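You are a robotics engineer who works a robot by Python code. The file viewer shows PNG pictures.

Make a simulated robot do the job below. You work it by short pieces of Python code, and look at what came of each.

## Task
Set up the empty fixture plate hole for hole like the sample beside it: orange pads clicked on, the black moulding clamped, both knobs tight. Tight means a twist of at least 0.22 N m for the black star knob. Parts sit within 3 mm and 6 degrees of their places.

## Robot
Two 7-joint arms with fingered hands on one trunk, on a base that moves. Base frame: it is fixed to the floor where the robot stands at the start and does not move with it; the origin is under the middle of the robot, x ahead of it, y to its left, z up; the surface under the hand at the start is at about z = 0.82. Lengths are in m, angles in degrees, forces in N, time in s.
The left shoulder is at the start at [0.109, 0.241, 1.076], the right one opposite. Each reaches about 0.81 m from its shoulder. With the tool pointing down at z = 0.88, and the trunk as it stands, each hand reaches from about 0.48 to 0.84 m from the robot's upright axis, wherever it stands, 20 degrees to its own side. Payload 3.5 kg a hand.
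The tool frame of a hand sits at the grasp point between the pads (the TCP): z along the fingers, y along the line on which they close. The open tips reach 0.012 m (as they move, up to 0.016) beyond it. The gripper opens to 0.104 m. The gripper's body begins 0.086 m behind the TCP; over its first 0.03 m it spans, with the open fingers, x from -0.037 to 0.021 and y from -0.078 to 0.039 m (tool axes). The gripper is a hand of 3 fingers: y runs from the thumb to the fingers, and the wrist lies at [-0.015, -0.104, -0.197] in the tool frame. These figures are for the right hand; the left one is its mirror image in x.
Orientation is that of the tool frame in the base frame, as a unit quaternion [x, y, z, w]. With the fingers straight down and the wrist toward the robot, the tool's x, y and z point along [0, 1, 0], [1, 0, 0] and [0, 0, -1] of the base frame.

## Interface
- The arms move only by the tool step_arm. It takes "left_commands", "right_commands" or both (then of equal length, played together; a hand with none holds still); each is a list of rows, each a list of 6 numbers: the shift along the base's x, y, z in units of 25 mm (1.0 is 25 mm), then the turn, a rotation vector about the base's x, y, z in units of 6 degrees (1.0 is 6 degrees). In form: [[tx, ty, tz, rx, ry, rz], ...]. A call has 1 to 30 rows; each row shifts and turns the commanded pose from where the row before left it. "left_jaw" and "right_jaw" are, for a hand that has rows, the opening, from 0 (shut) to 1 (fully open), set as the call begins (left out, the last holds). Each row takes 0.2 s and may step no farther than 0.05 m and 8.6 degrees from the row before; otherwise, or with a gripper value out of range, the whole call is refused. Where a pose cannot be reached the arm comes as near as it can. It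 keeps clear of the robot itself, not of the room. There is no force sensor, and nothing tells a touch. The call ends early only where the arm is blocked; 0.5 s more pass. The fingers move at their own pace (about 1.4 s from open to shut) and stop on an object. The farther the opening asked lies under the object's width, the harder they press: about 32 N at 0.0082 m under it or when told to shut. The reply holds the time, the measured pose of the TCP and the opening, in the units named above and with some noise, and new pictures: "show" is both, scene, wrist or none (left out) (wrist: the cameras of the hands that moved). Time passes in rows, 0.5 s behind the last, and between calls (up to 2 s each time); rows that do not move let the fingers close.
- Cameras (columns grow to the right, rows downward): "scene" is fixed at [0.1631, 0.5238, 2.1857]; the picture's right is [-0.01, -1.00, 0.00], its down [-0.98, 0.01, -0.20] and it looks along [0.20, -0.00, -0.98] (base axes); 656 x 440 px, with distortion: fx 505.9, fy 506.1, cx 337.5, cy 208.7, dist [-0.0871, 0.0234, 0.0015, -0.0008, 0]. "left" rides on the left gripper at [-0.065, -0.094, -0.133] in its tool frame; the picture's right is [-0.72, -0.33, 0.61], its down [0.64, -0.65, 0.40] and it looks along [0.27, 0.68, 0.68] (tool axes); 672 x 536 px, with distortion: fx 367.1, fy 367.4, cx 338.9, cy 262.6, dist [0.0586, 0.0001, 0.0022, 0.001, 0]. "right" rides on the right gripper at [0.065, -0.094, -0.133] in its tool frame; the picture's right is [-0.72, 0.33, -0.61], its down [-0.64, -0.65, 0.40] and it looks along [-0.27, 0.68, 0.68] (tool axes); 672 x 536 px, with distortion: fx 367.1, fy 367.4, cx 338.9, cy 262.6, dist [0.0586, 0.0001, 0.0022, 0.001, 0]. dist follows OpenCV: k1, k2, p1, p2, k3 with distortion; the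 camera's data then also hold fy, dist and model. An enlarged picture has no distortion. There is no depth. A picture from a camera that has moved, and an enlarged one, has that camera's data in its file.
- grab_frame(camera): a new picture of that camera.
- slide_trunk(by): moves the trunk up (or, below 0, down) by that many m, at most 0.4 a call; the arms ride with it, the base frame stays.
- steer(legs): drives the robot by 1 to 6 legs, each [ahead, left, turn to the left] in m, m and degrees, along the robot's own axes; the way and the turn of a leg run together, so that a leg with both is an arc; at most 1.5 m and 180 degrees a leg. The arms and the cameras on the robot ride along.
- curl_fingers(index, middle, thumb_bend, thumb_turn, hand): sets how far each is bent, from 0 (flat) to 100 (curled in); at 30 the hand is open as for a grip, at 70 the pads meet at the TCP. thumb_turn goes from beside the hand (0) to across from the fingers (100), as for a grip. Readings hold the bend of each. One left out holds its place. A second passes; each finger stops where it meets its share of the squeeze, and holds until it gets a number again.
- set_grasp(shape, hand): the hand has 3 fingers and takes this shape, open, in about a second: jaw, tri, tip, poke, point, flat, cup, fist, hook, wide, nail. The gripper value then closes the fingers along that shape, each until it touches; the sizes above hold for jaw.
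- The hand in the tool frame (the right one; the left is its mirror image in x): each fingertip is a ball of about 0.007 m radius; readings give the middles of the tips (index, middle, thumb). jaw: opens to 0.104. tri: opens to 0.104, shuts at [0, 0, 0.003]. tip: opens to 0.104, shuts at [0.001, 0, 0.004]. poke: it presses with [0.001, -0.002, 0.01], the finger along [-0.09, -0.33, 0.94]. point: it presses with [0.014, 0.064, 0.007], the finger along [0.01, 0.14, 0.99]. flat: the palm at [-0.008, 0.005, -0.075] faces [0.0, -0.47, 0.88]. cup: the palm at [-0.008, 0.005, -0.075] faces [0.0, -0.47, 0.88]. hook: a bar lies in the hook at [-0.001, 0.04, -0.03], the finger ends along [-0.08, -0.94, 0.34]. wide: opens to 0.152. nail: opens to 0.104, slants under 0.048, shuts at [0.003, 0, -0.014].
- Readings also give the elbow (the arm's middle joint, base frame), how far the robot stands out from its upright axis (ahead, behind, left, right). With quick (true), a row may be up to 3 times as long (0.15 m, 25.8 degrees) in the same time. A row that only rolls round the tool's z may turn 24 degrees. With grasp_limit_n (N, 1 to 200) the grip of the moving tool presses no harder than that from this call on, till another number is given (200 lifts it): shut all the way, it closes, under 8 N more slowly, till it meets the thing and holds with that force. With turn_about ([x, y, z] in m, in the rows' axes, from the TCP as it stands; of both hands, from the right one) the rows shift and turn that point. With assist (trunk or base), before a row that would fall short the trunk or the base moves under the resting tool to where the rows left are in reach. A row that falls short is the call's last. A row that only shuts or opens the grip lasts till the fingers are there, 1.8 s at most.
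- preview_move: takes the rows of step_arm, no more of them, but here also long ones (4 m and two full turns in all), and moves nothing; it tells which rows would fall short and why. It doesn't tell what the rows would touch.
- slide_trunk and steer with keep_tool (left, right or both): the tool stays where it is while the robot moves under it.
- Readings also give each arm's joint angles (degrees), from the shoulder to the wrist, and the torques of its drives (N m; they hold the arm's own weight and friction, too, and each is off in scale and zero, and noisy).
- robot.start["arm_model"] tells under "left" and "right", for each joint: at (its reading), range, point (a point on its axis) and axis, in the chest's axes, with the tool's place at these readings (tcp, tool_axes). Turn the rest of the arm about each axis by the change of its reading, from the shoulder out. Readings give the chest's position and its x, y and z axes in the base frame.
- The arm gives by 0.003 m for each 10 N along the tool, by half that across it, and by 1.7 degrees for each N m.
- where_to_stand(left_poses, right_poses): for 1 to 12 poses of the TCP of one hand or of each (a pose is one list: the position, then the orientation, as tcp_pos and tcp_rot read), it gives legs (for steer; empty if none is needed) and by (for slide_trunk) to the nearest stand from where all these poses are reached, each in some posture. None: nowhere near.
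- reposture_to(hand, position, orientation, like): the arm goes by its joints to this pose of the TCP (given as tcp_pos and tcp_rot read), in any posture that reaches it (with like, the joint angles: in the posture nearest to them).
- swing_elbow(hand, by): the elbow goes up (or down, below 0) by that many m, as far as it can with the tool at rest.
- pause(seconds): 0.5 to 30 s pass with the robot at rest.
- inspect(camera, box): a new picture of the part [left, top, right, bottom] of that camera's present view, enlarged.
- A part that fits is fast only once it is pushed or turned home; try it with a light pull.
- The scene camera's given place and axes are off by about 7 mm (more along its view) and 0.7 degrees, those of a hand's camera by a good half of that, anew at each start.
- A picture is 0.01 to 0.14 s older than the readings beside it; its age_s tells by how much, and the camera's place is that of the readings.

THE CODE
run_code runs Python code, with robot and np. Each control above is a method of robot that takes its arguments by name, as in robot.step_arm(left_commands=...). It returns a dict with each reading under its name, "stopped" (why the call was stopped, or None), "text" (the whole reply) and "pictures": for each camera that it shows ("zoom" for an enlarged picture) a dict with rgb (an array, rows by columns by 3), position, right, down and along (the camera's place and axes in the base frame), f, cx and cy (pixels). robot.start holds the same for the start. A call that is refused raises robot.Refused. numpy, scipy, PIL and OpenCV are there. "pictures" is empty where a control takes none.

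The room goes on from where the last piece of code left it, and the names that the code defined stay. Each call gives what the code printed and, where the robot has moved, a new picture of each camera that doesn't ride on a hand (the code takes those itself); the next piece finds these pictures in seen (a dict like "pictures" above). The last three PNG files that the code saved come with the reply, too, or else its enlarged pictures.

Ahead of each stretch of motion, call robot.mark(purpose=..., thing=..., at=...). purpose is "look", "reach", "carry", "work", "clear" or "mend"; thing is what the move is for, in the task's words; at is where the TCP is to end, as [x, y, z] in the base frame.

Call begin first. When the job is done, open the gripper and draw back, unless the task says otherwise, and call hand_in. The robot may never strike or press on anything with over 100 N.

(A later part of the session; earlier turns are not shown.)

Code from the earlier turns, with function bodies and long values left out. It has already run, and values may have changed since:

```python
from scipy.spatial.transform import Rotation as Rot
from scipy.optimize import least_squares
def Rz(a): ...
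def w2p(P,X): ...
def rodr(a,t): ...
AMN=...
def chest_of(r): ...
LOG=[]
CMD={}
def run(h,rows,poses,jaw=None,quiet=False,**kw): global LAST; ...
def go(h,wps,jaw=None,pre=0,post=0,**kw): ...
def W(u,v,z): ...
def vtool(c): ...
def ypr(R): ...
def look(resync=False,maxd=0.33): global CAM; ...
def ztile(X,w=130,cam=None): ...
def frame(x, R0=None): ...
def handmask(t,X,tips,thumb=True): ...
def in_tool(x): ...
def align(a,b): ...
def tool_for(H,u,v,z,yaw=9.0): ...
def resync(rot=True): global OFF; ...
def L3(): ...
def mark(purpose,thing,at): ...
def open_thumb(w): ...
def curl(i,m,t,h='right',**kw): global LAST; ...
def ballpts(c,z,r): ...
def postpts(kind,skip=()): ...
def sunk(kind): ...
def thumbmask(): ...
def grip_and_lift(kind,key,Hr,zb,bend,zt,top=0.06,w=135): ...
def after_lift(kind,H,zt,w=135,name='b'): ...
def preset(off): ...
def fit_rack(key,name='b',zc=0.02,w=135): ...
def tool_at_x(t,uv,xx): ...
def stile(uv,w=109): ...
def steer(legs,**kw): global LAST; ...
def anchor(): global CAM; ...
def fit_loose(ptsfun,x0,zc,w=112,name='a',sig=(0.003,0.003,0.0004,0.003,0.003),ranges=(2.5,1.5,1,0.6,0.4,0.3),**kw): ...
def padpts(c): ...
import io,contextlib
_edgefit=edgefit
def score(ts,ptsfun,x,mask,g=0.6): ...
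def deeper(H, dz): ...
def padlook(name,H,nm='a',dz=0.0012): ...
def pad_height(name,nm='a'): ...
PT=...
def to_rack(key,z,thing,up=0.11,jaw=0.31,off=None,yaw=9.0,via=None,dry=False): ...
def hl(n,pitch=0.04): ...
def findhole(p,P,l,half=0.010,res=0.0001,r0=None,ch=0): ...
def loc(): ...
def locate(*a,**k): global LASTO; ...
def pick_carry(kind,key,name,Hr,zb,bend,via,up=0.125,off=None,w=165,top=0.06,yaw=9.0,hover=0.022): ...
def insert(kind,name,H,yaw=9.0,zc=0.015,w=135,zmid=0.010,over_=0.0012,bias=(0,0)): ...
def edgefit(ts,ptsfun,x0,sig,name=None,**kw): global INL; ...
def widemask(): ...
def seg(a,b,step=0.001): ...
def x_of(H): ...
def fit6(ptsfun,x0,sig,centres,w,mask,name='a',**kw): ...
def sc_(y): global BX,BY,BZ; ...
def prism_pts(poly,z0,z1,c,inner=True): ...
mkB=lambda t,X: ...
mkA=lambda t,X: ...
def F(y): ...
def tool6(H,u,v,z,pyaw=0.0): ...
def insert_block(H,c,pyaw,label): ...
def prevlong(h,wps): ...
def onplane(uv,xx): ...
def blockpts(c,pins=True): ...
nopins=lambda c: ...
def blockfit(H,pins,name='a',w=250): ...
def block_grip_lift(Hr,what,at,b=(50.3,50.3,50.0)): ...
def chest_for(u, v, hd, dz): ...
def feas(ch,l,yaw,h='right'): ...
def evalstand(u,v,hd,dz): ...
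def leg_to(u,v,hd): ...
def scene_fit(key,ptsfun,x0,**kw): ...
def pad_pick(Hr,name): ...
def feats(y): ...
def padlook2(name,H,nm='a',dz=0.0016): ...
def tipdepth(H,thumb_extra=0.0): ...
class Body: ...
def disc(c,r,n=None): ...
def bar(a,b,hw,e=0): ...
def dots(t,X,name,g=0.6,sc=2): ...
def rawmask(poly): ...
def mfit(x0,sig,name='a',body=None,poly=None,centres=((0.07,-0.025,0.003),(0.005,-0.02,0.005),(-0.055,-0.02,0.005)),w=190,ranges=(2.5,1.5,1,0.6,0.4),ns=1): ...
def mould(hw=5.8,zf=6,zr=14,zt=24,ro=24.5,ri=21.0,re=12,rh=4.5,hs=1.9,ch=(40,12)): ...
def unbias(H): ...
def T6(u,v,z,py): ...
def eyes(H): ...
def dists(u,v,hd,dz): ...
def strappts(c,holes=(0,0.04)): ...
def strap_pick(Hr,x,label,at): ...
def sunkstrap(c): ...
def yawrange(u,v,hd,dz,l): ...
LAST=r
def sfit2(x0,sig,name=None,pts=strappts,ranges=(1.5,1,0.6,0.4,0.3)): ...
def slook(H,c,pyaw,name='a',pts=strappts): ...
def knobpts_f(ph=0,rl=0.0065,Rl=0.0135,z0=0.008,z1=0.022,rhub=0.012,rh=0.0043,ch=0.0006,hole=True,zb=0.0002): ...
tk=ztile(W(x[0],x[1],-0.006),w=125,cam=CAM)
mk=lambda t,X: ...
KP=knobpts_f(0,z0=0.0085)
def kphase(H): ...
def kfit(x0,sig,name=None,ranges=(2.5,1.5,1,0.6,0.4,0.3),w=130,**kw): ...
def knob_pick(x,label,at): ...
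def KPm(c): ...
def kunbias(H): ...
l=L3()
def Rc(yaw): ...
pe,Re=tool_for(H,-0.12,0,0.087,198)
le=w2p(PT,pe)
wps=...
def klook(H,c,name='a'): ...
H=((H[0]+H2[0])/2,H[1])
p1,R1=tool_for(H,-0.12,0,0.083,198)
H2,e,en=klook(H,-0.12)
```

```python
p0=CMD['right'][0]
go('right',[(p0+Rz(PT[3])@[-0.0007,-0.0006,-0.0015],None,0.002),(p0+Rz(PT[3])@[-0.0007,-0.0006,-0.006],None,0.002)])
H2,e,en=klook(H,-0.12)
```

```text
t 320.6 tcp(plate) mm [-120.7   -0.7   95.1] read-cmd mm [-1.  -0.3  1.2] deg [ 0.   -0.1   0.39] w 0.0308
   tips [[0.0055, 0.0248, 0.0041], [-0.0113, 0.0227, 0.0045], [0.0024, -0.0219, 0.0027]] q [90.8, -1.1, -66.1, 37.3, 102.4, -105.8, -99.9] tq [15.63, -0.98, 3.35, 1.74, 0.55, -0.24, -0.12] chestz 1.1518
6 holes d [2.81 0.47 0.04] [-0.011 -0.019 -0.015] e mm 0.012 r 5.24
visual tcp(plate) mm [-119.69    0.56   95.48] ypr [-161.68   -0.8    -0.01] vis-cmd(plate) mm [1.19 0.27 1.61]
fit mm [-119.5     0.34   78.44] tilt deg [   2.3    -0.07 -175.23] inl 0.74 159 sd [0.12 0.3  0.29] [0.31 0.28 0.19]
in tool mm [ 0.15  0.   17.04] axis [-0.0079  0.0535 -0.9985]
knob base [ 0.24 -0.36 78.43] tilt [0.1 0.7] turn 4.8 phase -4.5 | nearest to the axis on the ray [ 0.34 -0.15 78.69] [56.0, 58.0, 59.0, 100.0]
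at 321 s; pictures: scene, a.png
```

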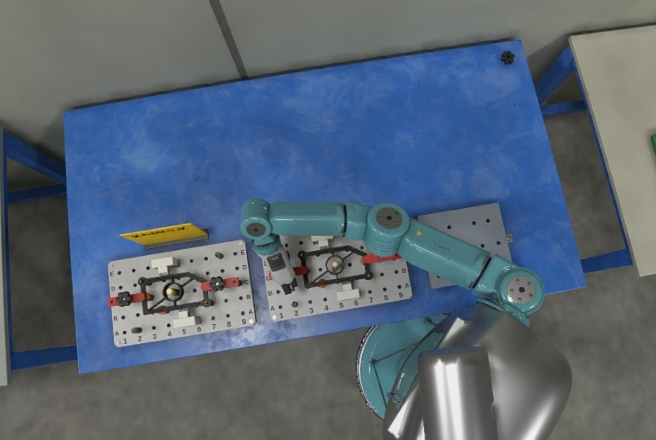

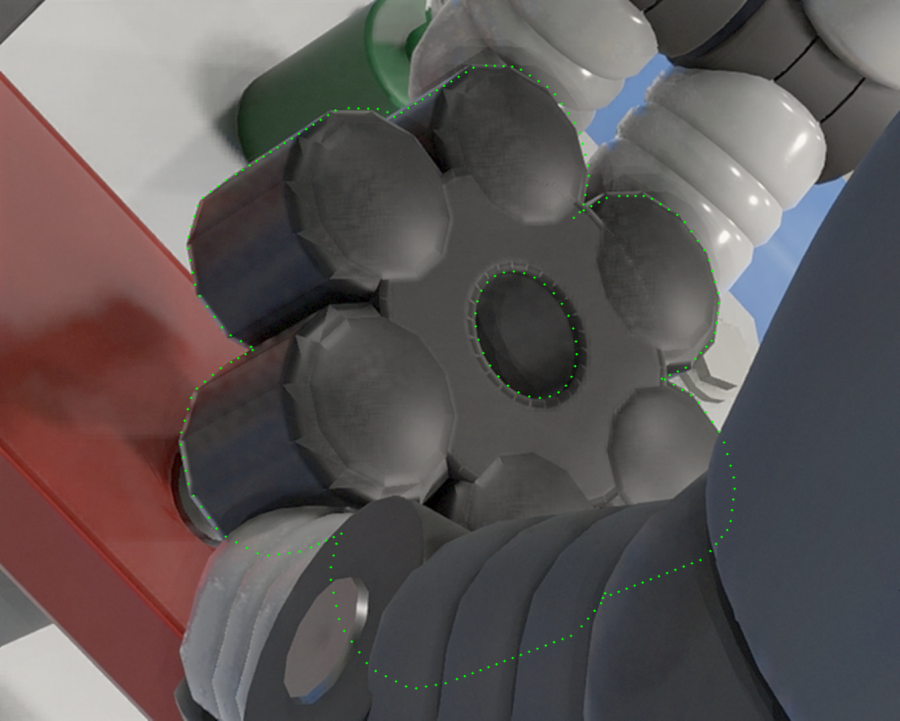

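```python
go('right',[(CMD['right'][0]+Rz(PT[3])@[-0.0002,0,-0.004],None,0.002)])
H2,e,en=klook(H,-0.12)
```

```text
t 321.6 tcp(plate) mm [-121.5    0.4   92.4] read-cmd mm [0.1 0.5 2.5] deg [-0.16 -0.12  0.07] w 0.0305
   tips [[0.0055, 0.0248, 0.0041], [-0.0113, 0.0227, 0.0045], [0.0024, -0.0219, 0.0027]] q [90.7, -1.5, -66.2, 36.4, 102.1, -105.6, -100.5] tq [15.06, -1.45, 3.43, 2.45, 0.82, 0.12, -0.1] chestz 1.1519
6 holes d [ 1.56 -0.92  0.65] [-0.048  0.024  0.097] e mm 0.012 r 5.241
visual tcp(plate) mm [-120.42    0.5    92.15] ypr [-161.74   -0.76    0.05] vis-cmd(plate) mm [0.66 0.22 2.28]
fit mm [-119.74    1.28   75.84] tilt deg [   3.06   -0.99 -175.02] inl 0.82 159 sd [0.11 0.3  0.29] [0.3  0.28 0.17]
in tool mm [ 0.78 -0.87 16.3 ] axis [-0.0248  0.0632 -0.9977]
knob base [ 0.01  0.58 75.82] tilt [ 0.8 -0.2] turn 5.0 phase -4.3 | nearest to the axis on the ray [-0.21  0.09 75.21] [56.0, 58.0, 59.0, 100.0]
at 322 s; pictures: scene, a.png
```

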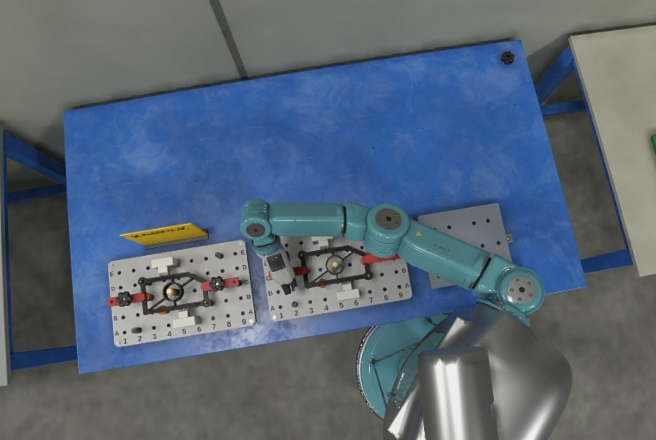

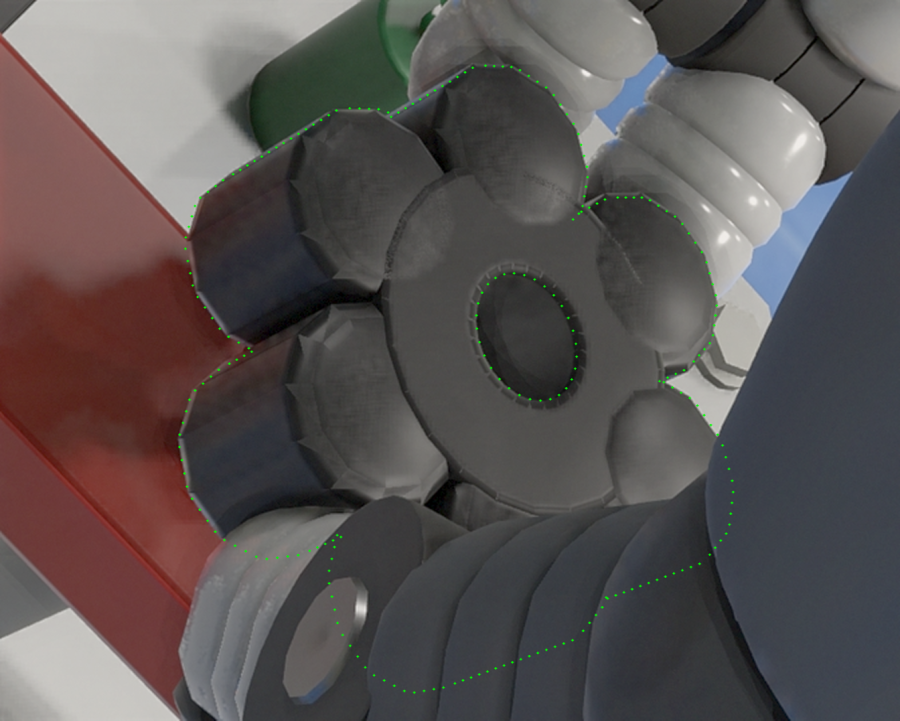

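```python
go('right',[(CMD['right'][0]+Rz(PT[3])@[0.0001,0,-0.0035],None,0.002)])
H2,e,en=klook(H,-0.12)
```

```text
t 322.4 tcp(plate) mm [-122.6   -0.    89.3] read-cmd mm [-0.6  1.6  2.9] deg [-0.07 -0.19  0.39] w 0.0318
   tips [[0.0068, 0.0247, 0.0034], [-0.0128, 0.024, 0.0038], [0.0014, -0.022, 0.0041]] q [90.4, -1.8, -66.3, 35.7, 101.8, -105.4, -101.1] tq [14.69, -1.25, 3.71, 2.69, 0.97, 0.28, -0.13] chestz 1.1518
6 holes d [ 1.44 -0.49  0.04] [ 0.053  0.199 -0.013] e mm 0.011 r 5.242
visual tcp(plate) mm [-120.9     0.93   87.88] ypr [-161.7    -0.74   -0.03] vis-cmd(plate) mm [0.07 0.65 1.51]
fit mm [-119.72    1.31   69.7 ] tilt deg [   1.86    0.37 -171.16] inl 0.81 165 sd [0.13 0.33 0.31] [0.37 0.3  0.19]
in tool mm [ 1.23 -0.42 18.18] axis [ 0.0007  0.0459 -0.9989]
knob base [ 0.02  0.61 69.69] tilt [-0.4  1.2] turn 8.9 phase -0.4 | nearest to the axis on the ray [-0.21  0.09 69.04] [57.0, 57.0, 62.0, 100.0]
at 322 s; pictures: scene, a.png
```

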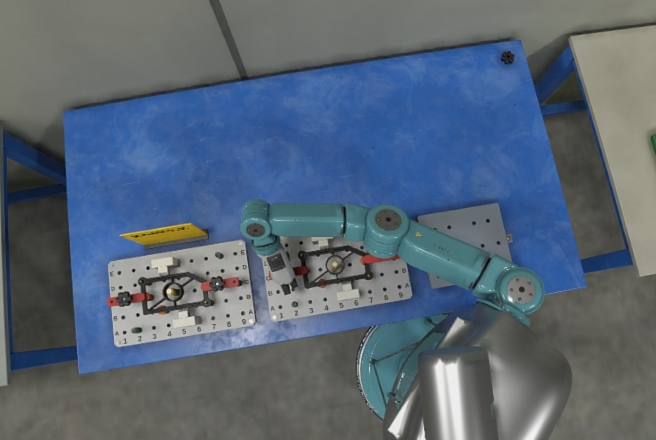

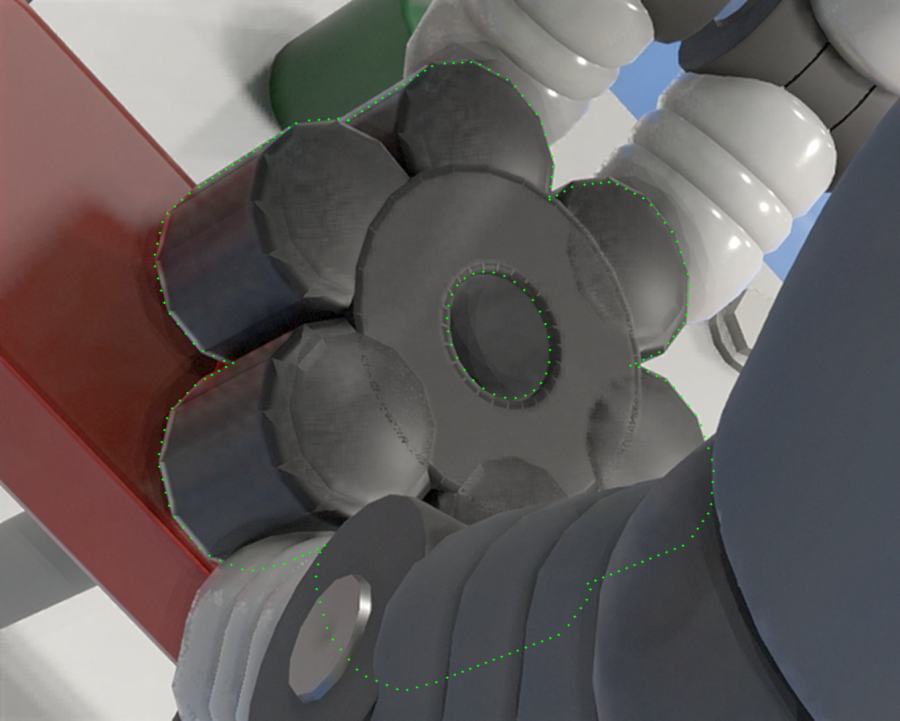

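```python
def twist(deg,axis_pt,dz=0.0,step=8.0,level=0.0,jaw=None,quiet=True,**kw):
    # turn the tool about the upright through axis_pt (base frame, in the arm's commanded frame)
    p0,R0=CMD['right'];n=max(1,int(np.ceil(abs(deg)/step)));s=np.linspace(0,1,n+1)[1:];rows=[];poses=[];p,R=p0,R0
    rv=Rot.from_matrix(align(R0[:,2],np.array([0,0,-1.]))).as_rotvec()*level
    for f in s:
        Q=Rz(np.radians(deg*f));p2=axis_pt+Q@(p0-axis_pt)+[0,0,dz*f];R2=Q@Rot.from_rotvec(rv*f).as_matrix()@R0
        rows.append([float(x) for x in np.r_[(p2-p)/0.025,np.degrees(Rot.from_matrix(R2@R.T).as_rotvec())/6]]);p,R=p2,R2;poses.append((p,R))
    return run('right',rows,poses,jaw,quiet=quiet,**kw)
H=H2;AX=W(-0.1203,-0.0003,0.07)
mark('work','screw the black star knob down on C2',W(-0.12,0,0.083))
twist(-120,AX,dz=0.0003,level=1.0,quiet=False)
H2,e,en=klook(H,-0.12)
```

```text
t 326.0 tcp(plate) mm [-121.1   -0.4   88. ] read-cmd mm [-0.6  1.6  1.3] deg [ 0.34 -0.04  0.07] w 0.0315
   tips [[0.0064, 0.0236, 0.0047], [-0.0107, 0.0236, 0.0044], [0.0002, -0.022, 0.0039]] q [83.2, 23.4, -74.5, 106.1, 46.2, -81.3, 56.2] tq [12.03, -1.84, 5.77, 2.17, -0.18, 1.15, 0.14] chestz 1.1519
5 holes d [ 1.02 -0.7   0.33] [-0.039 -0.04  -0.024] e mm 0.011 r 5.229
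visual tcp(plate) mm [-119.12    0.22   88.33] ypr [77.97 -0.29  0.07] vis-cmd(plate) mm [0.34 0.22 1.66]
fit mm [-119.27   -1.57   69.68] tilt deg [-1.84 -0.95 73.78] inl 0.79 168 sd [0.23 0.23 0.29] [0.27 0.32 0.19]
in tool mm [ 1.7  -0.6  18.66] axis [-0.0229  0.0321 -0.9992]
knob base [ 0.26 -1.   69.67] tilt [-0.   0.6] turn 13.8 phase 4.8 | nearest to the axis on the ray [-0.31 -0.22 68.53] [56.0, 57.0, 62.0, 100.0]
at 326 s; pictures: scene, a.png
```

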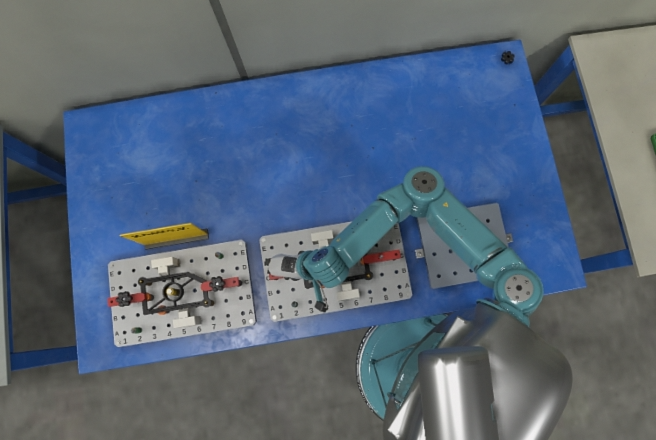

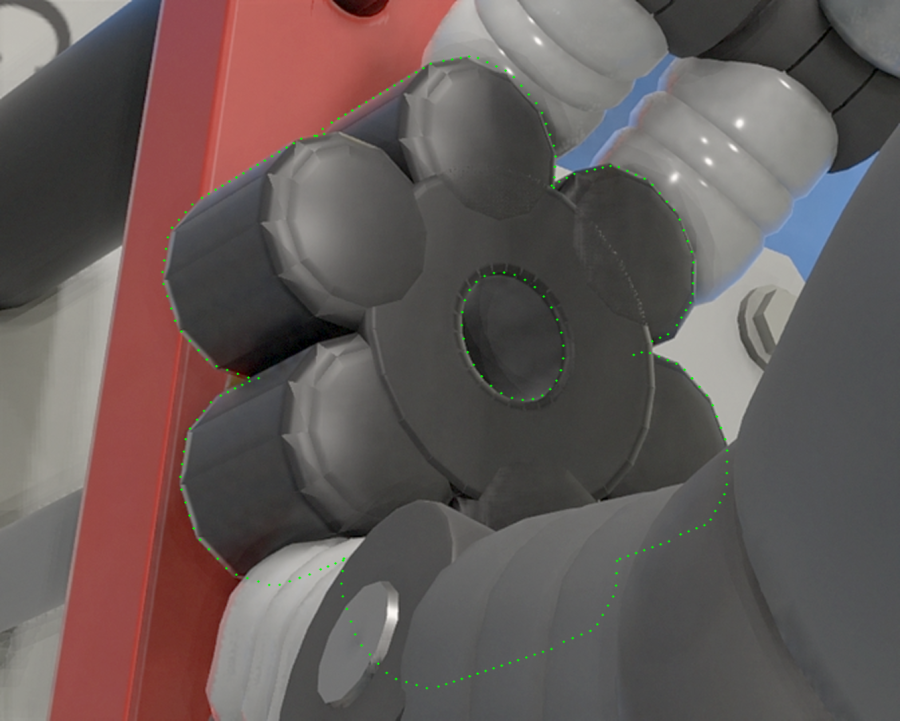

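```python
KL=[]
def kaxis(c,z0,turn0,name=None,lk=True):
    if lk: look()
    best=None;t=ztile(W(c,0,z0+0.014),w=130,cam=CAM);tips=LAST['right_fingertips'];th=open_thumb(0);mk=lambda t,X:handmask(t,X,tips,th)
    sg=[0.00015,0.00015,0.003,0.002,0.002,0.3]
    for dt in (0,12,-12,24,-24):
        with contextlib.redirect_stdout(io.StringIO()):
            try: xi=_edgefit(t,KP,[c,0,z0,0,0,np.radians(turn0+dt)],sg,ranges=(2,1.2,0.6,0.4),mask=mk)
            except Exception: continue
        s=score(t,KP,xi,mk)
        if best is None or s>best[0]: best=(s,xi)
    xi=best[1].copy();xi[:2]=[c,0];xi[3:5]=0
    x=_edgefit(t,KP,xi,sg,ranges=(0.6,0.4,0.3),mask=mk,name=name)
    with contextlib.redirect_stdout(io.StringIO()): H=in_tool(x)
    print('knob z %.2f turn %.1f phase %.1f in tool'%(x[2]*1000,np.degrees(x[5]),kphase(H)),np.round(H[0]*1000,2),'bend',LAST['right_bend'][:3])
    KL.append((LAST['clock'],x.copy()));return x,H
xk,H=kaxis(-0.12,0.0685,73.8,lk=False)
p=CMD['right'][0];y0=78
prevlong('right',[(p,20),(p,-20),(p,-42)])
```

```text
fit mm [-120.12   -0.1    68.18] tilt deg [-0.01 -0.05 73.31] inl 0.68 169 sd [0.09 0.1  0.14] [0.1  0.1  0.17]
knob z 68.18 turn 73.3 phase 4.3 in tool [ 0.64  0.72 20.15] bend [56.0, 57.0, 62.0]
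every row is in reach
right fingertips at the last pose, as now bent (base frame): [[0.29, 0.636, 0.922], [0.279, 0.624, 0.922], [0.252, 0.662, 0.923]]
at 326 s; pictures: scene, 1663_zoom.png
```

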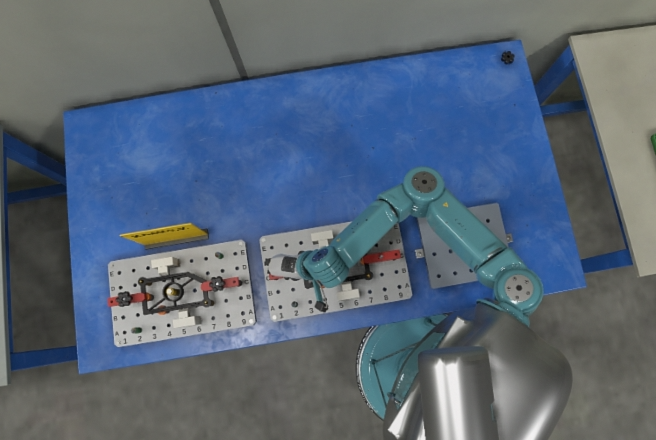

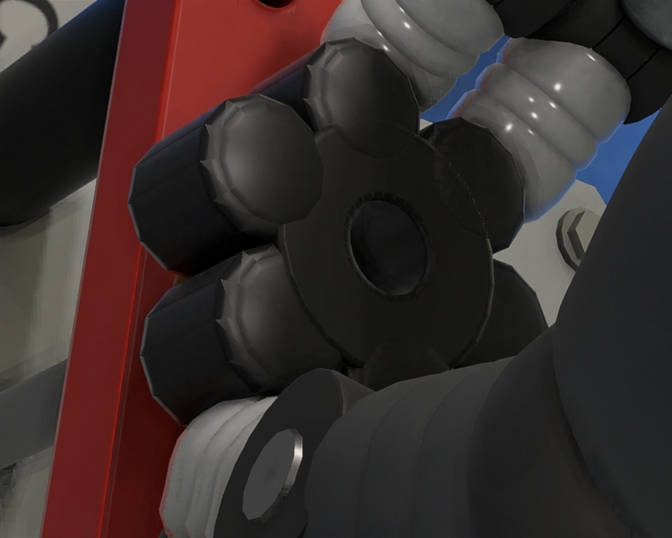

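```python
twist(-120,AX,dz=-0.001,quiet=False)
xk,H=kaxis(-0.12,0.0677,73.3-120,name='a')
```

```text
t 329.5 tcp(plate) mm [-120.4   -2.4   86.9] read-cmd mm [-1.2 -0.3  1.2] deg [-0.05  0.1   0.31] w 0.0303
   tips [[0.006, 0.0245, 0.0047], [-0.0132, 0.0223, 0.0034], [0.0014, -0.0209, 0.0023]] q [104.1, -15.1, -105.3, 46.6, 89.6, -115.0, 155.5] tq [14.31, 0.77, 3.66, -1.17, -0.45, 0.2, 0.04] chestz 1.1516
9 holes d [ 0.65 -0.7   0.43] [-0.023  0.051  0.004] e mm 0.008 r 5.252
visual tcp(plate) mm [-120.49   -1.98   85.9 ] ypr [-41.71   0.07  -0.07] vis-cmd(plate) mm [-0.02 -0.81  0.23]
fit mm [-119.95    0.05   67.72] tilt deg [ -0.02   0.06 -50.1 ] inl 0.67 169 sd [0.12 0.05 0.13] [0.11 0.1  0.16]
knob z 67.72 turn -50.1 phase 0.6 in tool [ 1.26  1.73 18.18] bend [57.0, 59.0, 58.0]
at 329 s; pictures: scene, a.png
```

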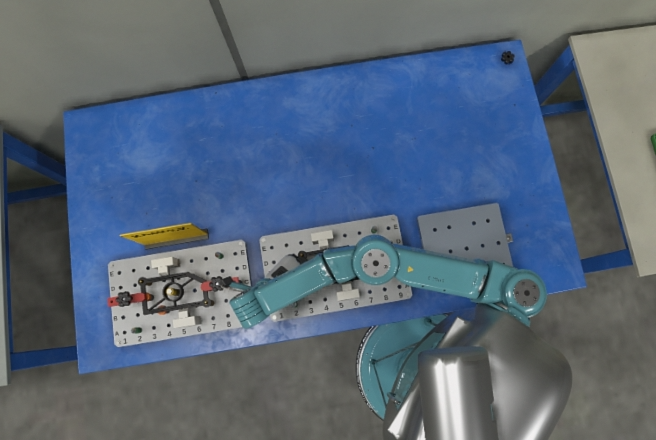

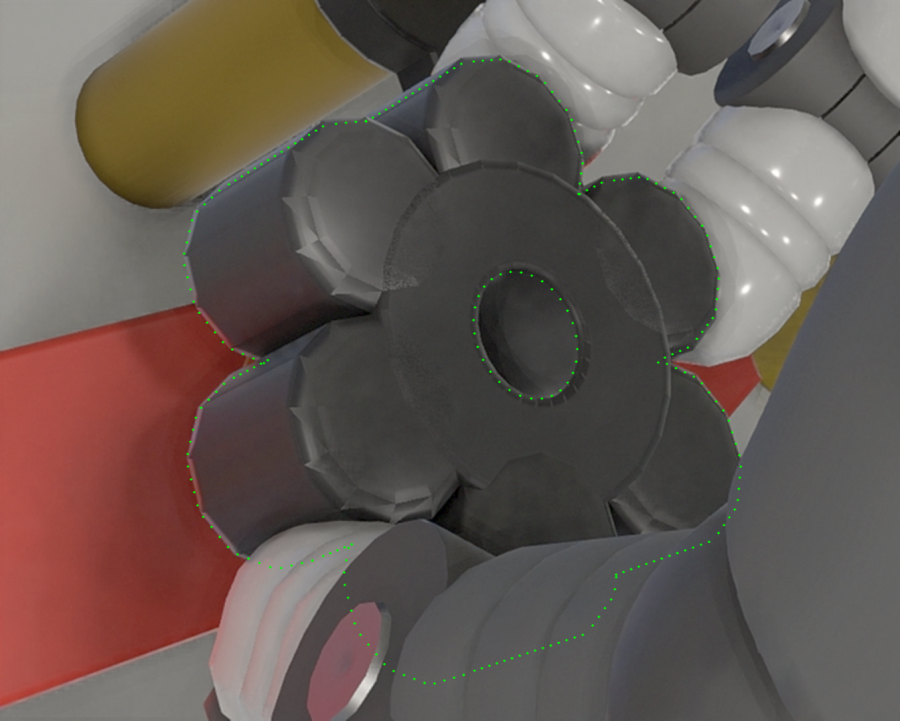

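```python
def roll(deg,vmax,to=None,quiet=True):
    # roll about the upright tool axis; a small shift (to) rides on the first, slow row
    p,R=CMD['right'];sg=np.sign(deg);n=3
    while True:
        w=np.minimum(np.minimum(np.arange(1,n+1),np.arange(n,0,-1))*8.0,vmax)
        if w.sum()>=abs(deg): break
        n+=1
    w=w*abs(deg)/w.sum();rows=[];poses=[]
    for i,a in enumerate(w):
        p2=np.array(to) if (to is not None and i==0) else p
        if i==0: R2=Rz(np.radians(sg*a))@align(R[:,2],np.array([0,0,-1.]))@R
        else: R2=Rz(np.radians(sg*a))@R
        rows.append([float(x) for x in np.r_[(p2-p)/0.025,np.degrees(Rot.from_matrix(R2@R.T).as_rotvec())/6]]);p,R=p2,R2;poses.append((p,R))
    return run('right',rows,poses,quiet=quiet)
def cyaw(): y=CMD['right'][1][:,1];return np.degrees(np.arctan2(y[1],y[0]))
def regrip(c,xk,H,back,off=(-0.0002,-0.0001,-0.0008),grip=(58.4,59.1,60.8),ph0=-3):
    ph=kphase(H);mark('work','wind the open hand back over the black star knob',W(c,0,xk[2]+0.018))
    b=io.StringIO()
    with contextlib.redirect_stdout(b): curl(49.5,49.5,50.5)
    roll(back+ph-ph0,16,to=W(c+off[0],off[1],xk[2]+0.0183+off[2]))
    xk,H=kaxis(c,xk[2],np.degrees(xk[5]),name='b')
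    if abs(kphase(H)-ph0)>10 or np.linalg.norm(H[0][:2])>0.0035: print('CHECK');return False,xk,H
    mark('work','screw the black star knob down',CMD['right'][0])
    with contextlib.redirect_stdout(b): curl(*grip)
    return True,xk,H
def stroke(c,xk,deg,v=12,name='a'):
    roll(-deg,v,quiet=False);return kaxis(c,xk[2]-deg/360*0.00125,np.degrees(xk[5])-deg+3,name=name)
ok,xk,H=regrip(-0.12,xk,H,240)
print(cyaw())
if ok: xk,H=stroke(-0.12,xk,241)
```

```text
6 holes d [ 1.25 -0.03  0.39] [-0.04   0.058 -0.008] e mm 0.012 r 5.243
visual tcp(plate) mm [-119.64   -0.39   85.73] ypr [-158.18   -0.25   -0.19] vis-cmd(plate) mm [ 0.56 -0.29  0.51]
fit mm [-119.8    -0.1    67.77] tilt deg [  0.06   0.02 -50.03] inl 0.72 185 sd [0.05 0.11 0.14] [0.11 0.11 0.14]
knob z 67.77 turn -50.0 phase -2.9 in tool [-0.04 -0.4  17.95] bend [49.0, 49.0, 50.0]
-158.3916799664222
t 340.4 tcp(plate) mm [-121.1   -1.    86.3] read-cmd mm [-1.   0.8  1.1] deg [ 0.15 -0.05  0.21] w 0.0318
   tips [[0.0061, 0.0225, 0.004], [-0.0095, 0.024, 0.0052], [-0.0011, -0.0231, 0.0032]] q [103.2, -13.9, -103.4, 49.0, 86.4, -115.3, 154.5] tq [15.29, 0.67, 3.24, -1.78, -1.14, 0.23, 0.16] chestz 1.1529
9 holes d [0.92 0.02 0.39] [ 0.008 -0.047 -0.091] e mm 0.014 r 5.249
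visual tcp(plate) mm [-120.25   -0.53   86.04] ypr [-39.2   -0.     0.31] vis-cmd(plate) mm [-0.05 -0.43  0.83]
fit mm [-120.07    0.26   67.18] tilt deg [  -0.04    0.05 -281.88] inl 0.76 169 sd [0.12 0.05 0.15] [0.11 0.11 0.14]
knob z 67.18 turn -281.9 phase 6.3 in tool [ 0.37  0.65 18.87] bend [57.0, 57.0, 58.0]
at 340 s; pictures: scene, b.png, a.png
```

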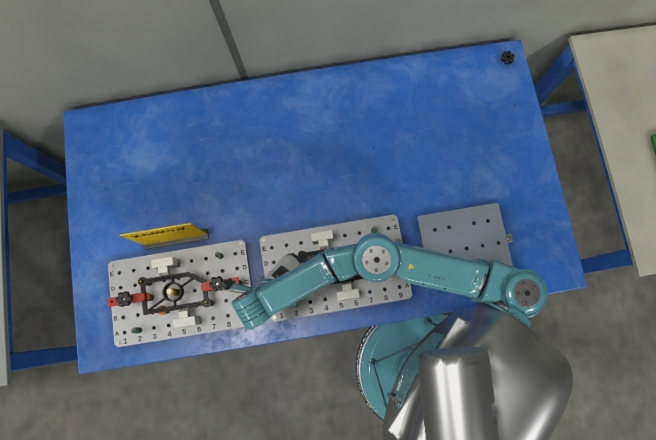

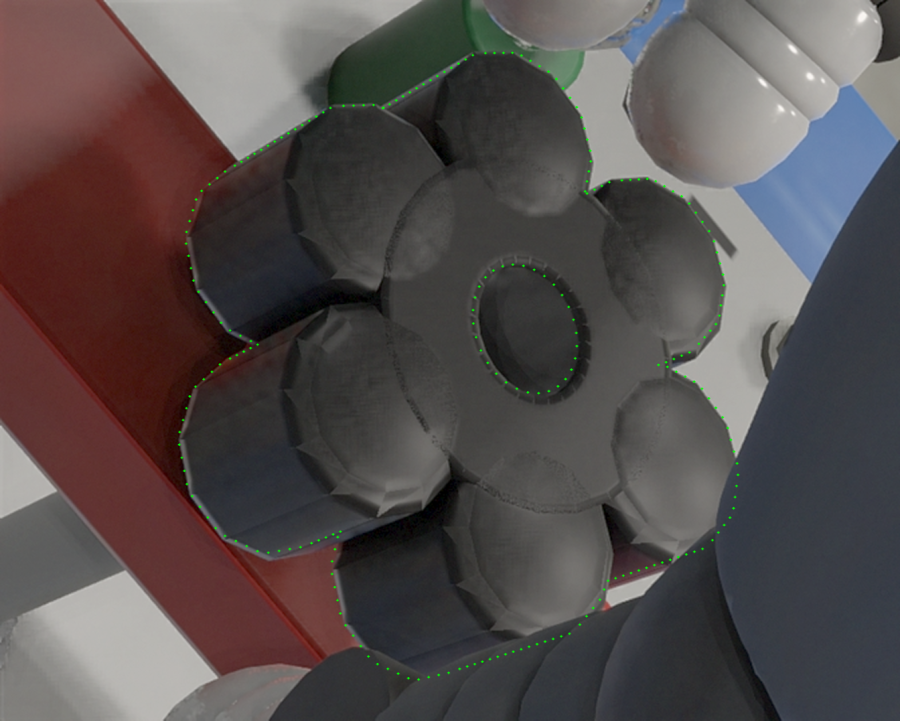

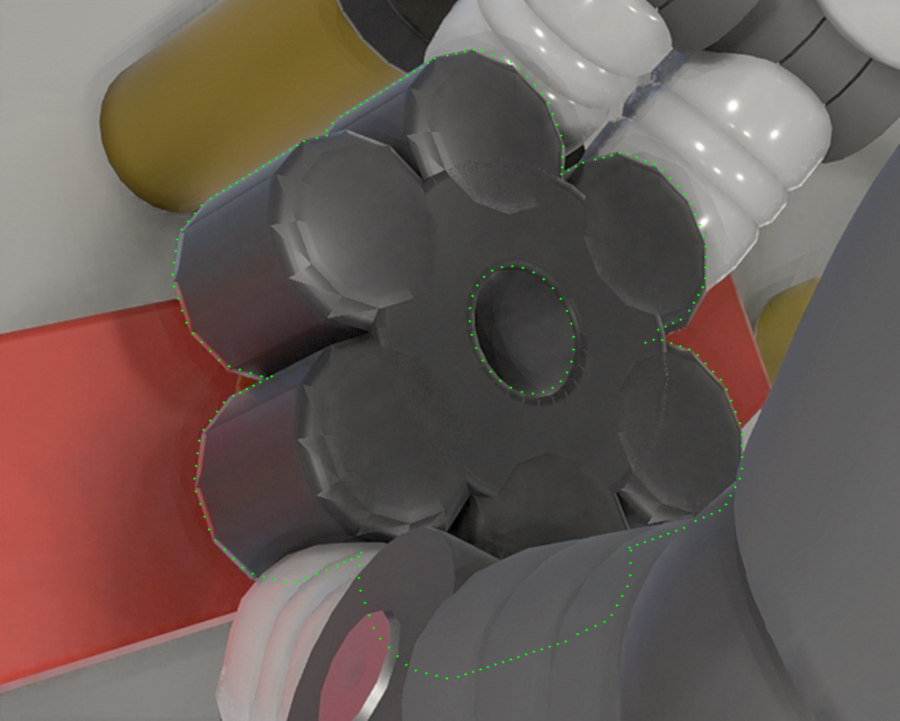

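```python
p=CMD['right'][0]
for y in (206,211,216): print(y,end=' ');prevlong('right',[(p,20),(p,80),(p,140),(p,190),(p,y)])
```

```text
206 every row is in reach
right fingertips at the last pose, as now bent (base frame): [[0.25, 0.632, 0.921], [0.242, 0.646, 0.92], [0.288, 0.659, 0.922]]
211 every row is in reach
right fingertips at the last pose, as now bent (base frame): [[0.251, 0.631, 0.921], [0.242, 0.644, 0.92], [0.287, 0.661, 0.922]]
216 right hand would fall short: row 5 (row 5: the arm is stretched; short by 0.001 m and 3.0 degrees; the last pose is in reach with the trunk moved by -0.05 m; with assist the robot looks for a place from which the rows are in reach)
right fingertips at the last pose, as now bent (base frame): [[0.253, 0.629, 0.921], [0.243, 0.642, 0.92], [0.286, 0.662, 0.922]]
at 340 s; pictures: scene
```

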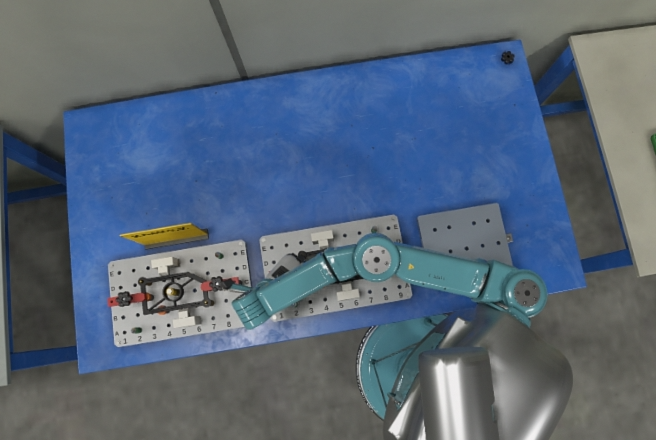

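```python
for k in range(2):
    ph=kphase(H);ph0=max(0.0,cyaw()+240+ph-206)
    if ph0>7: print('phase drift',ph0);break
    ok,xk,H=regrip(-0.12,xk,H,240,ph0=ph0);y=cyaw()%360
    if not ok: break
    xk,H=stroke(-0.12,xk,y+39)
    if kphase(H)>10 or kphase(H)<-8: break
```

```text
6 holes d [0.43 0.55 0.28] [ 0.041  0.113 -0.026] e mm 0.013 r 5.245
visual tcp(plate) mm [-120.65    0.16   84.52] ypr [-153.63   -0.14   -0.17] vis-cmd(plate) mm [-0.45  0.26 -0.16]
fit mm [-119.73   -0.02   67.06] tilt deg [   0.03    0.02 -281.84] inl 0.78 190 sd [0.04 0.12 0.15] [0.11 0.11 0.13]
knob z 67.06 turn -281.8 phase 0.8 in tool [ 0.87  0.41 17.46] bend [49.0, 49.0, 50.0]
t 351.5 tcp(plate) mm [-119.1   -2.8   83.8] read-cmd mm [-2.5 -1.5 -0.9] deg [-0.2   0.16  0.34] w 0.0301
   tips [[0.0058, 0.0238, 0.0041], [-0.0111, 0.0216, 0.0043], [-0.0001, -0.0221, 0.0025]] q [103.8, -13.6, -103.7, 50.0, 87.1, -115.3, 154.4] tq [14.89, 1.28, 3.26, -2.0, -1.33, 0.2, 0.18] chestz 1.1497
10 holes d [ 1.14  0.21 -0.04] [-0.025  0.04   0.032] e mm 0.011 r 5.252
visual tcp(plate) mm [-119.38   -1.54   83.89] ypr [-38.54  -0.11  -0.31] vis-cmd(plate) mm [ 0.82 -1.44 -0.79]
fit mm [-120.1     0.26   66.38] tilt deg [  -0.03    0.04 -522.18] inl 0.76 170 sd [0.12 0.05 0.15] [0.11 0.11 0.14]
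knob z 66.38 turn -522.2 phase 5.4 in tool [ 1.91  0.66 17.5 ] bend [58.0, 59.0, 59.0]
6 holes d [0.67 0.16 1.13] [0.049 0.172 0.054] e mm 0.013 r 5.243
visual tcp(plate) mm [-119.81   -0.3    84.75] ypr [-153.47   -0.5    -0.35] vis-cmd(plate) mm [ 0.39 -0.2   0.87]
fit mm [-119.91   -0.02   66.17] tilt deg [   0.05    0.04 -522.51] inl 0.67 186 sd [0.05 0.11 0.14] [0.11 0.11 0.15]
knob z 66.17 turn -522.5 phase -0.0 in tool [ 0.1  -0.46 18.58] bend [49.0, 49.0, 50.0]
t 362.5 tcp(plate) mm [-120.8   -2.3   82.9] read-cmd mm [-2.3  0.2 -1. ] deg [0.05 0.15 0.7 ] w 0.0306
   tips [[0.0055, 0.0229, 0.0031], [-0.0103, 0.0221, 0.0042], [0.0009, -0.0213, 0.0013]] q [102.9, -13.6, -103.2, 49.9, 86.1, -115.0, 154.4] tq [15.28, 2.07, 2.9, -2.03, -1.31, -0.36, 0.2] chestz 1.1519
9 holes d [-0.03 -0.67  0.32] [-0.024  0.03   0.003] e mm 0.012 r 5.251
visual tcp(plate) mm [-119.89   -2.22   82.65] ypr [-38.38   0.17  -0.1 ] vis-cmd(plate) mm [ 0.31 -2.12 -1.23]
fit mm [-120.11    0.25   65.56] tilt deg [  -0.04    0.03 -759.32] inl 0.74 169 sd [0.12 0.05 0.15] [0.11 0.11 0.17]
knob z 65.56 turn -759.3 phase 8.1 in tool [ 1.99  1.56 17.08] bend [58.0, 58.0, 58.0]
at 362 s; pictures: scene, b.png, a.png
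```

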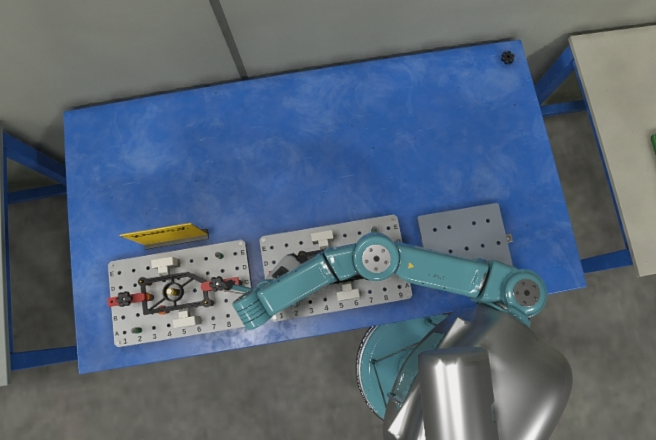

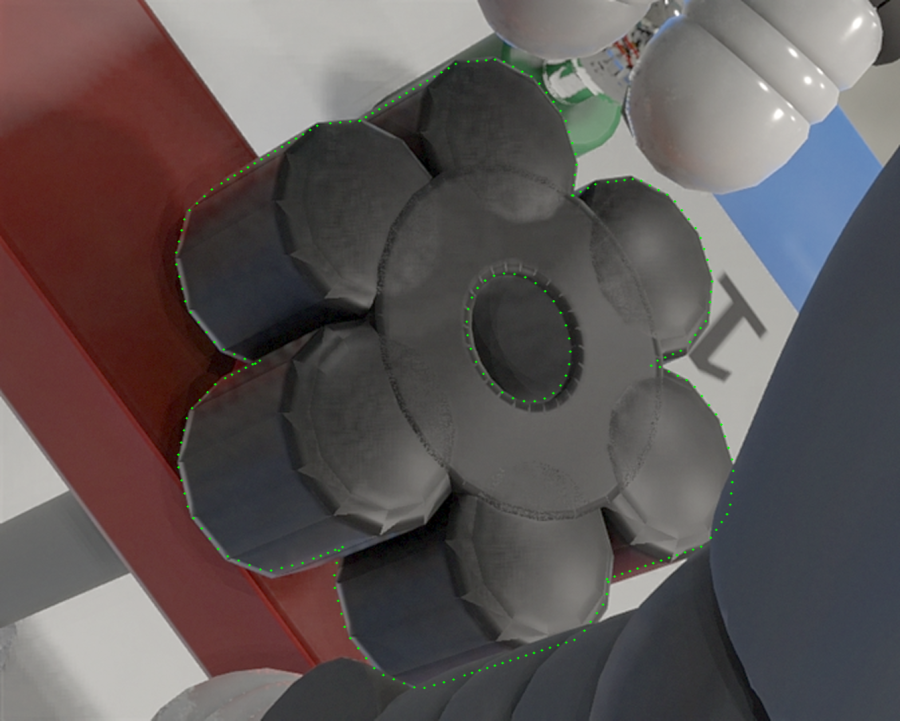

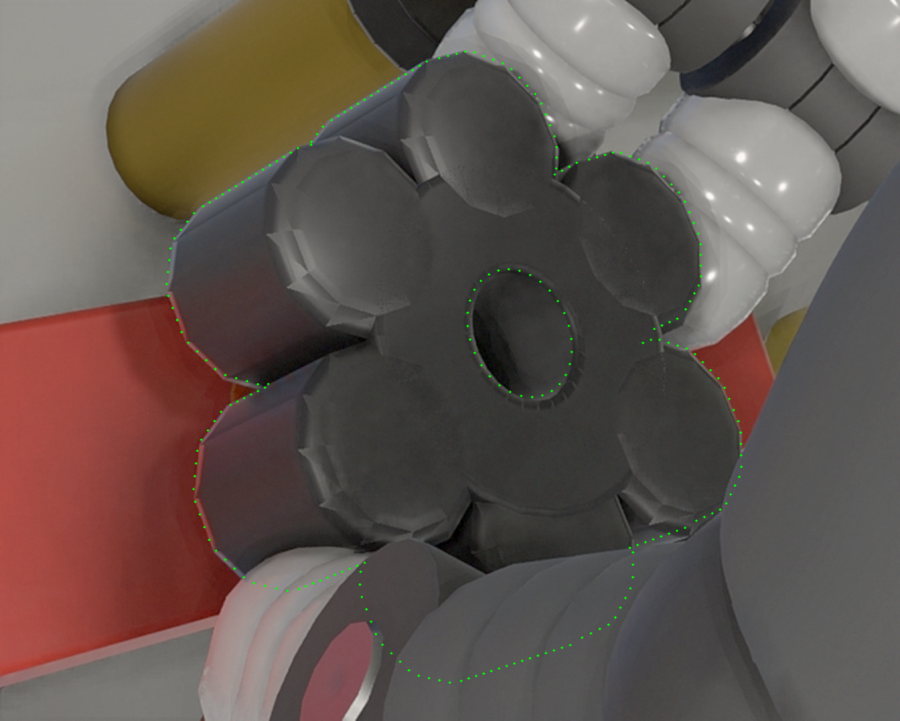

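```python
def links(q):
    m=AMN['right'];R=np.eye(3);t=np.zeros(3);pts=[];axs=[];Rs=[]
    for i in range(7):
        pts.append(R@m['pt'][i]+t);axs.append(R@m['ax'][i]);Ri=rodr(m['ax'][i],np.radians(q[i]-m['at'][i]));t=t+R@(m['pt'][i]-Ri@m['pt'][i]);R=R@Ri;Rs.append(R)
    return np.array(pts),np.array(axs),Rs,R@m['tcp']+t
def regs(r):
    q=r['right_joint angles'];cp,cR=chest_of(r);up=cR.T@[0,0,9.81];pts,axs,Rs,tcp=links(q);A=np.zeros((7,21))
    for j in range(7):
        for i in range(j,7): A[j,3*i:3*i+3]=np.cross(up,axs[j])@Rs[i]
    J=np.c_[np.cross(axs,tcp-pts)@cR.T,axs@cR.T]   # rows: joint; wrench in base axes
    return A,J
D=[e[3] for e in LOG if e[0]=='right' and e[3]['clock']<320];print(len(D))
Q=np.array([d['right_joint angles'] for d in D]);TQ=np.array([d['right_joint torques'] for d in D]);AA=np.array([regs(d)[0] for d in D])
SG=np.zeros_like(Q)
for k in range(1,len(Q)):
    dq=Q[k]-Q[k-1];SG[k]=np.where(np.abs(dq)>=0.25,np.sign(dq)*(np.abs(dq)<8),SG[k-1])
def gm(p,A,S): return p[21:28]*(A@p[:21])+p[28:35]+p[35:42]*S
sc_t=np.array([0.6,0.6,0.4,0.35,0.1,0.12,0.05])
def Fg(p): return np.r_[((gm(p,AA,SG)-TQ)/sc_t).ravel(),(p[21:28]-1)/0.05,p[:21]/3]
s=least_squares(Fg,np.r_[np.zeros(21),np.ones(7),np.zeros(14)],loss='soft_l1');s=least_squares(Fg,s.x,loss='cauchy');GP=s.x
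res=TQ-gm(GP,AA,SG);print('scale',np.round(GP[21:28],3),'zero',np.round(GP[28:35],3),'fric',np.round(GP[35:42],3));SDT=1.48*np.median(np.abs(res),0);print('sd',np.round(SDT,3))
def wrench(r,tq=None,S=None,n=1,pr=True):
    A,J=regs(r);tq=np.array(r['right_joint torques']) if tq is None else tq
    y=(tq-gm(GP,A,np.zeros(7) if S is None else S))/GP[21:28];w=1/np.maximum(SDT,0.01)
    M=np.vstack([J*w[:,None],np.diag(1/np.array([15,15,15,0.25,0.25,2]))]);sol=np.linalg.lstsq(M,np.r_[y*w,np.zeros(6)],rcond=None)[0];sd=np.sqrt(np.diag(np.linalg.inv(M.T@M)))
    if pr: print('t',r['clock'],'F(plate)',np.round(sol[:3]@Rz(PT[3]),1),'M',np.round(sol[3:]@Rz(PT[3]),2),'sdMz',round(sd[5],3),'res',np.round(y,2))
    return sol
for e in LOG[-24:]: wrench(e[3])
g=robot.grab_frame(camera='right');print([k for k in g if 'torq' in k])
```

```text
191
scale [0.978 1.042 1.018 0.988 1.002 0.984 1.   ] zero [-2.278  0.194 -0.689 -0.011 -0.053 -0.004 -0.098] fric [ 0.15   0.08   0.054  0.031 -0.01   0.009  0.004]
sd [0.492 0.421 0.313 0.276 0.092 0.095 0.049]
t 309.1 F(plate) [-0.4 -0.6 -0.1] M [ 0.04 -0.15 -0.19] sdMz 0.147 res [-0.21  0.25 -0.08  0.24 -0.06  0.02  0.08]
t 310.2 F(plate) [-0.3  0.1  0.2] M [ 0.03 -0.06 -0.06] sdMz 0.148 res [0.09 0.01 0.17 0.14 0.01 0.07 0.02]
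t 310.7 F(plate) [ 0.3  1.3 -0.9] M [-0.14  0.15  0.17] sdMz 0.148 res [ 0.41 -0.7  -0.1  -0.28  0.04 -0.07 -0.05]
t 312.0 F(plate) [-0.1  0.4  0.2] M [-0.05  0.02  0.03] sdMz 0.147 res [ 0.71 -0.19  0.11 -0.05  0.02  0.01  0.  ]
t 313.1 F(plate) [ 0.4 -0.3  0.3] M [0.05 0.15 0.11] sdMz 0.145 res [ 0.5   0.23 -0.11 -0.15  0.08 -0.02 -0.04]
t 318.8 F(plate) [ 0.3  0.2 -0.1] M [-0.01  0.05 -0.09] sdMz 0.125 res [-0.01  0.45 -0.15  0.04 -0.03  0.04  0.05]
t 319.4 F(plate) [ 0.2 -0.8 -0.4] M [ 0.13 -0.01 -0.08] sdMz 0.125 res [-0.29 -0.23 -0.07  0.24 -0.05  0.02  0.09]
t 320.6 F(plate) [-0.4  0.2  0.1] M [ 0.02 -0.11  0.15] sdMz 0.124 res [ 0.32 -0.51 -0.12 -0.25 -0.05 -0.11 -0.07]
t 321.6 F(plate) [-1.1 -1.7 -0.6] M [0.06 0.   0.03] sdMz 0.124 res [-0.27 -0.95  0.02  0.46  0.23  0.26 -0.05]
t 322.4 F(plate) [-1.2 -1.9 -0.8] M [-0.04  0.11 -0.04] sdMz 0.124 res [-0.65 -0.73  0.34  0.68  0.38  0.43 -0.08]
t 326.0 F(plate) [-2.6 -3.1 -2. ] M [ 0.06  0.16 -0.07] sdMz 0.109 res [-0.63 -1.59 -0.55  0.77  0.25  0.78  0.19]
t 329.5 F(plate) [-2.7  0.2 -0.6] M [-0.01  0.09 -0.03] sdMz 0.116 res [ 0.39  0.04  0.27  0.08 -0.19  0.67  0.09]
t 330.6 F(plate) [ 0.8  0.1 -0. ] M [0.   0.09 0.01] sdMz 0.116 res [-0.08  0.45  0.1   0.27  0.01 -0.07  0.02]
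t 334.5 F(plate) [ 0.1 -0.2  0. ] M [ 0.15  0.01 -0.05] sdMz 0.119 res [ 0.3   0.22 -0.26  0.32 -0.1   0.04  0.06]
t 335.7 F(plate) [ 1.4 -0.6 -0.3] M [0.01 0.03 0.02] sdMz 0.118 res [-0.55  0.1   0.01  0.33  0.02 -0.27  0.02]
t 340.4 F(plate) [-4.6  2.   0.2] M [ 0.16 -0.04 -0.03] sdMz 0.118 res [ 1.39  0.06 -0.34 -0.73 -0.87  0.69  0.21]
t 341.3 F(plate) [ 1.   0.5 -1.1] M [-0.02  0.09  0.05] sdMz 0.117 res [-0.65  0.65 -0.1   0.23  0.01 -0.03 -0.02]
t 345.4 F(plate) [-0.7 -0.5  0.5] M [ 0.17 -0.06  0.01] sdMz 0.114 res [ 0.47 -0.38 -0.04  0.24 -0.02  0.1   0.04]
t 346.7 F(plate) [ 1.8 -0.3 -1.6] M [ 0.02 -0.01  0.01] sdMz 0.113 res [-1.11  0.1  -0.42  0.07 -0.18 -0.32  0.05]
t 351.5 F(plate) [-4.5  3.1 -0.4] M [ 0.15 -0.04 -0.01] sdMz 0.117 res [ 1.    0.59 -0.37 -0.91 -1.06  0.67  0.23]
t 352.5 F(plate) [ 0.5 -0.8 -0.5] M [0.19 0.03 0.03] sdMz 0.118 res [-0.17 -0.43 -0.24  0.35  0.02 -0.04  0.04]
t 356.4 F(plate) [-0.6 -1.  -0.1] M [ 0.27 -0.1   0.07] sdMz 0.115 res [ 0.13 -0.72 -0.01  0.45 -0.11  0.06  0.03]
t 357.6 F(plate) [ 1.9  0.4 -1.5] M [-0.08 -0.03  0.  ] sdMz 0.113 res [-1.13  0.15 -0.39 -0.43 -0.21 -0.39  0.05]
t 362.5 F(plate) [-2.1  3.9  0.7] M [ 0.11 -0.01 -0.05] sdMz 0.117 res [ 1.4   1.44 -0.74 -1.02 -1.04  0.09  0.25]
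[]
at 362 s; pictures: none, as the robot has not moved
```

```python
print(list(g.keys()));pv=robot.preview_move(right_commands=[[0,0,0,0,0,0.0]]);print(list(pv.keys()))
ok,xk,H=regrip(-0.12,xk,H,240,ph0=2);y=cyaw()%360;print(y)
if ok:
    xk,H=stroke(-0.12,xk,y+26);wrench(LAST)
```

```text
['stopped', 'text', 'taken', 'pictures']
['stopped', 'text', 'every row is in reach', 'right fingertips at the last pose, as now bent (base frame)', 'pictures']
6 holes d [ 1.24  0.18 -0.03] [ 0.066  0.118 -0.049] e mm 0.009 r 5.243
visual tcp(plate) mm [-120.29   -0.25   83.21] ypr [-152.43   -0.22   -0.08] vis-cmd(plate) mm [-0.09 -0.15  0.15]
fit mm [-119.97    0.05   65.28] tilt deg [   0.01   -0.01 -758.73] inl 0.64 188 sd [0.05 0.11 0.13] [0.1  0.11 0.17]
knob z 65.28 turn -758.7 phase 2.7 in tool [ 0.42 -0.25 17.92] bend [49.0, 49.0, 51.0]
207.06160427953003
t 373.4 tcp(plate) mm [-121.4   -1.5   83.4] read-cmd mm [-1.6  1.   0.3] deg [0.07 0.32 0.42] w 0.03
   tips [[0.0059, 0.0232, 0.0051], [-0.0116, 0.0246, 0.0025], [-0.0006, -0.0212, 0.0038]] q [101.9, -9.0, -99.4, 60.8, 77.7, -114.4, 147.7] tq [14.02, 1.79, 3.84, -1.59, -1.16, -0.18, 0.1] chestz 1.1522
10 holes d [ 0.82 -0.21  0.48] [0.174 0.016 0.028] e mm 0.013 r 5.251
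visual tcp(plate) mm [-120.03   -1.25   83.46] ypr [-25.3    0.26  -0.  ] vis-cmd(plate) mm [ 0.17 -1.15  0.4 ]
fit mm [-120.12    0.2    64.7 ] tilt deg [  -0.06    0.03 -987.43] inl 0.71 167 sd [0.11 0.07 0.16] [0.11 0.11 0.16]
knob z 64.70 turn -987.4 phase 6.9 in tool [ 0.89  1.23 18.76] bend [57.0, 58.0, 63.0]
t 373.4 F(plate) [-2.4  3.6 -1.2] M [ 0.03 -0.03 -0.01] sdMz 0.121 res [ 0.22  1.31 -0.55 -0.95 -0.84  0.24  0.15]
at 373 s; pictures: scene, b.png, a.png
```

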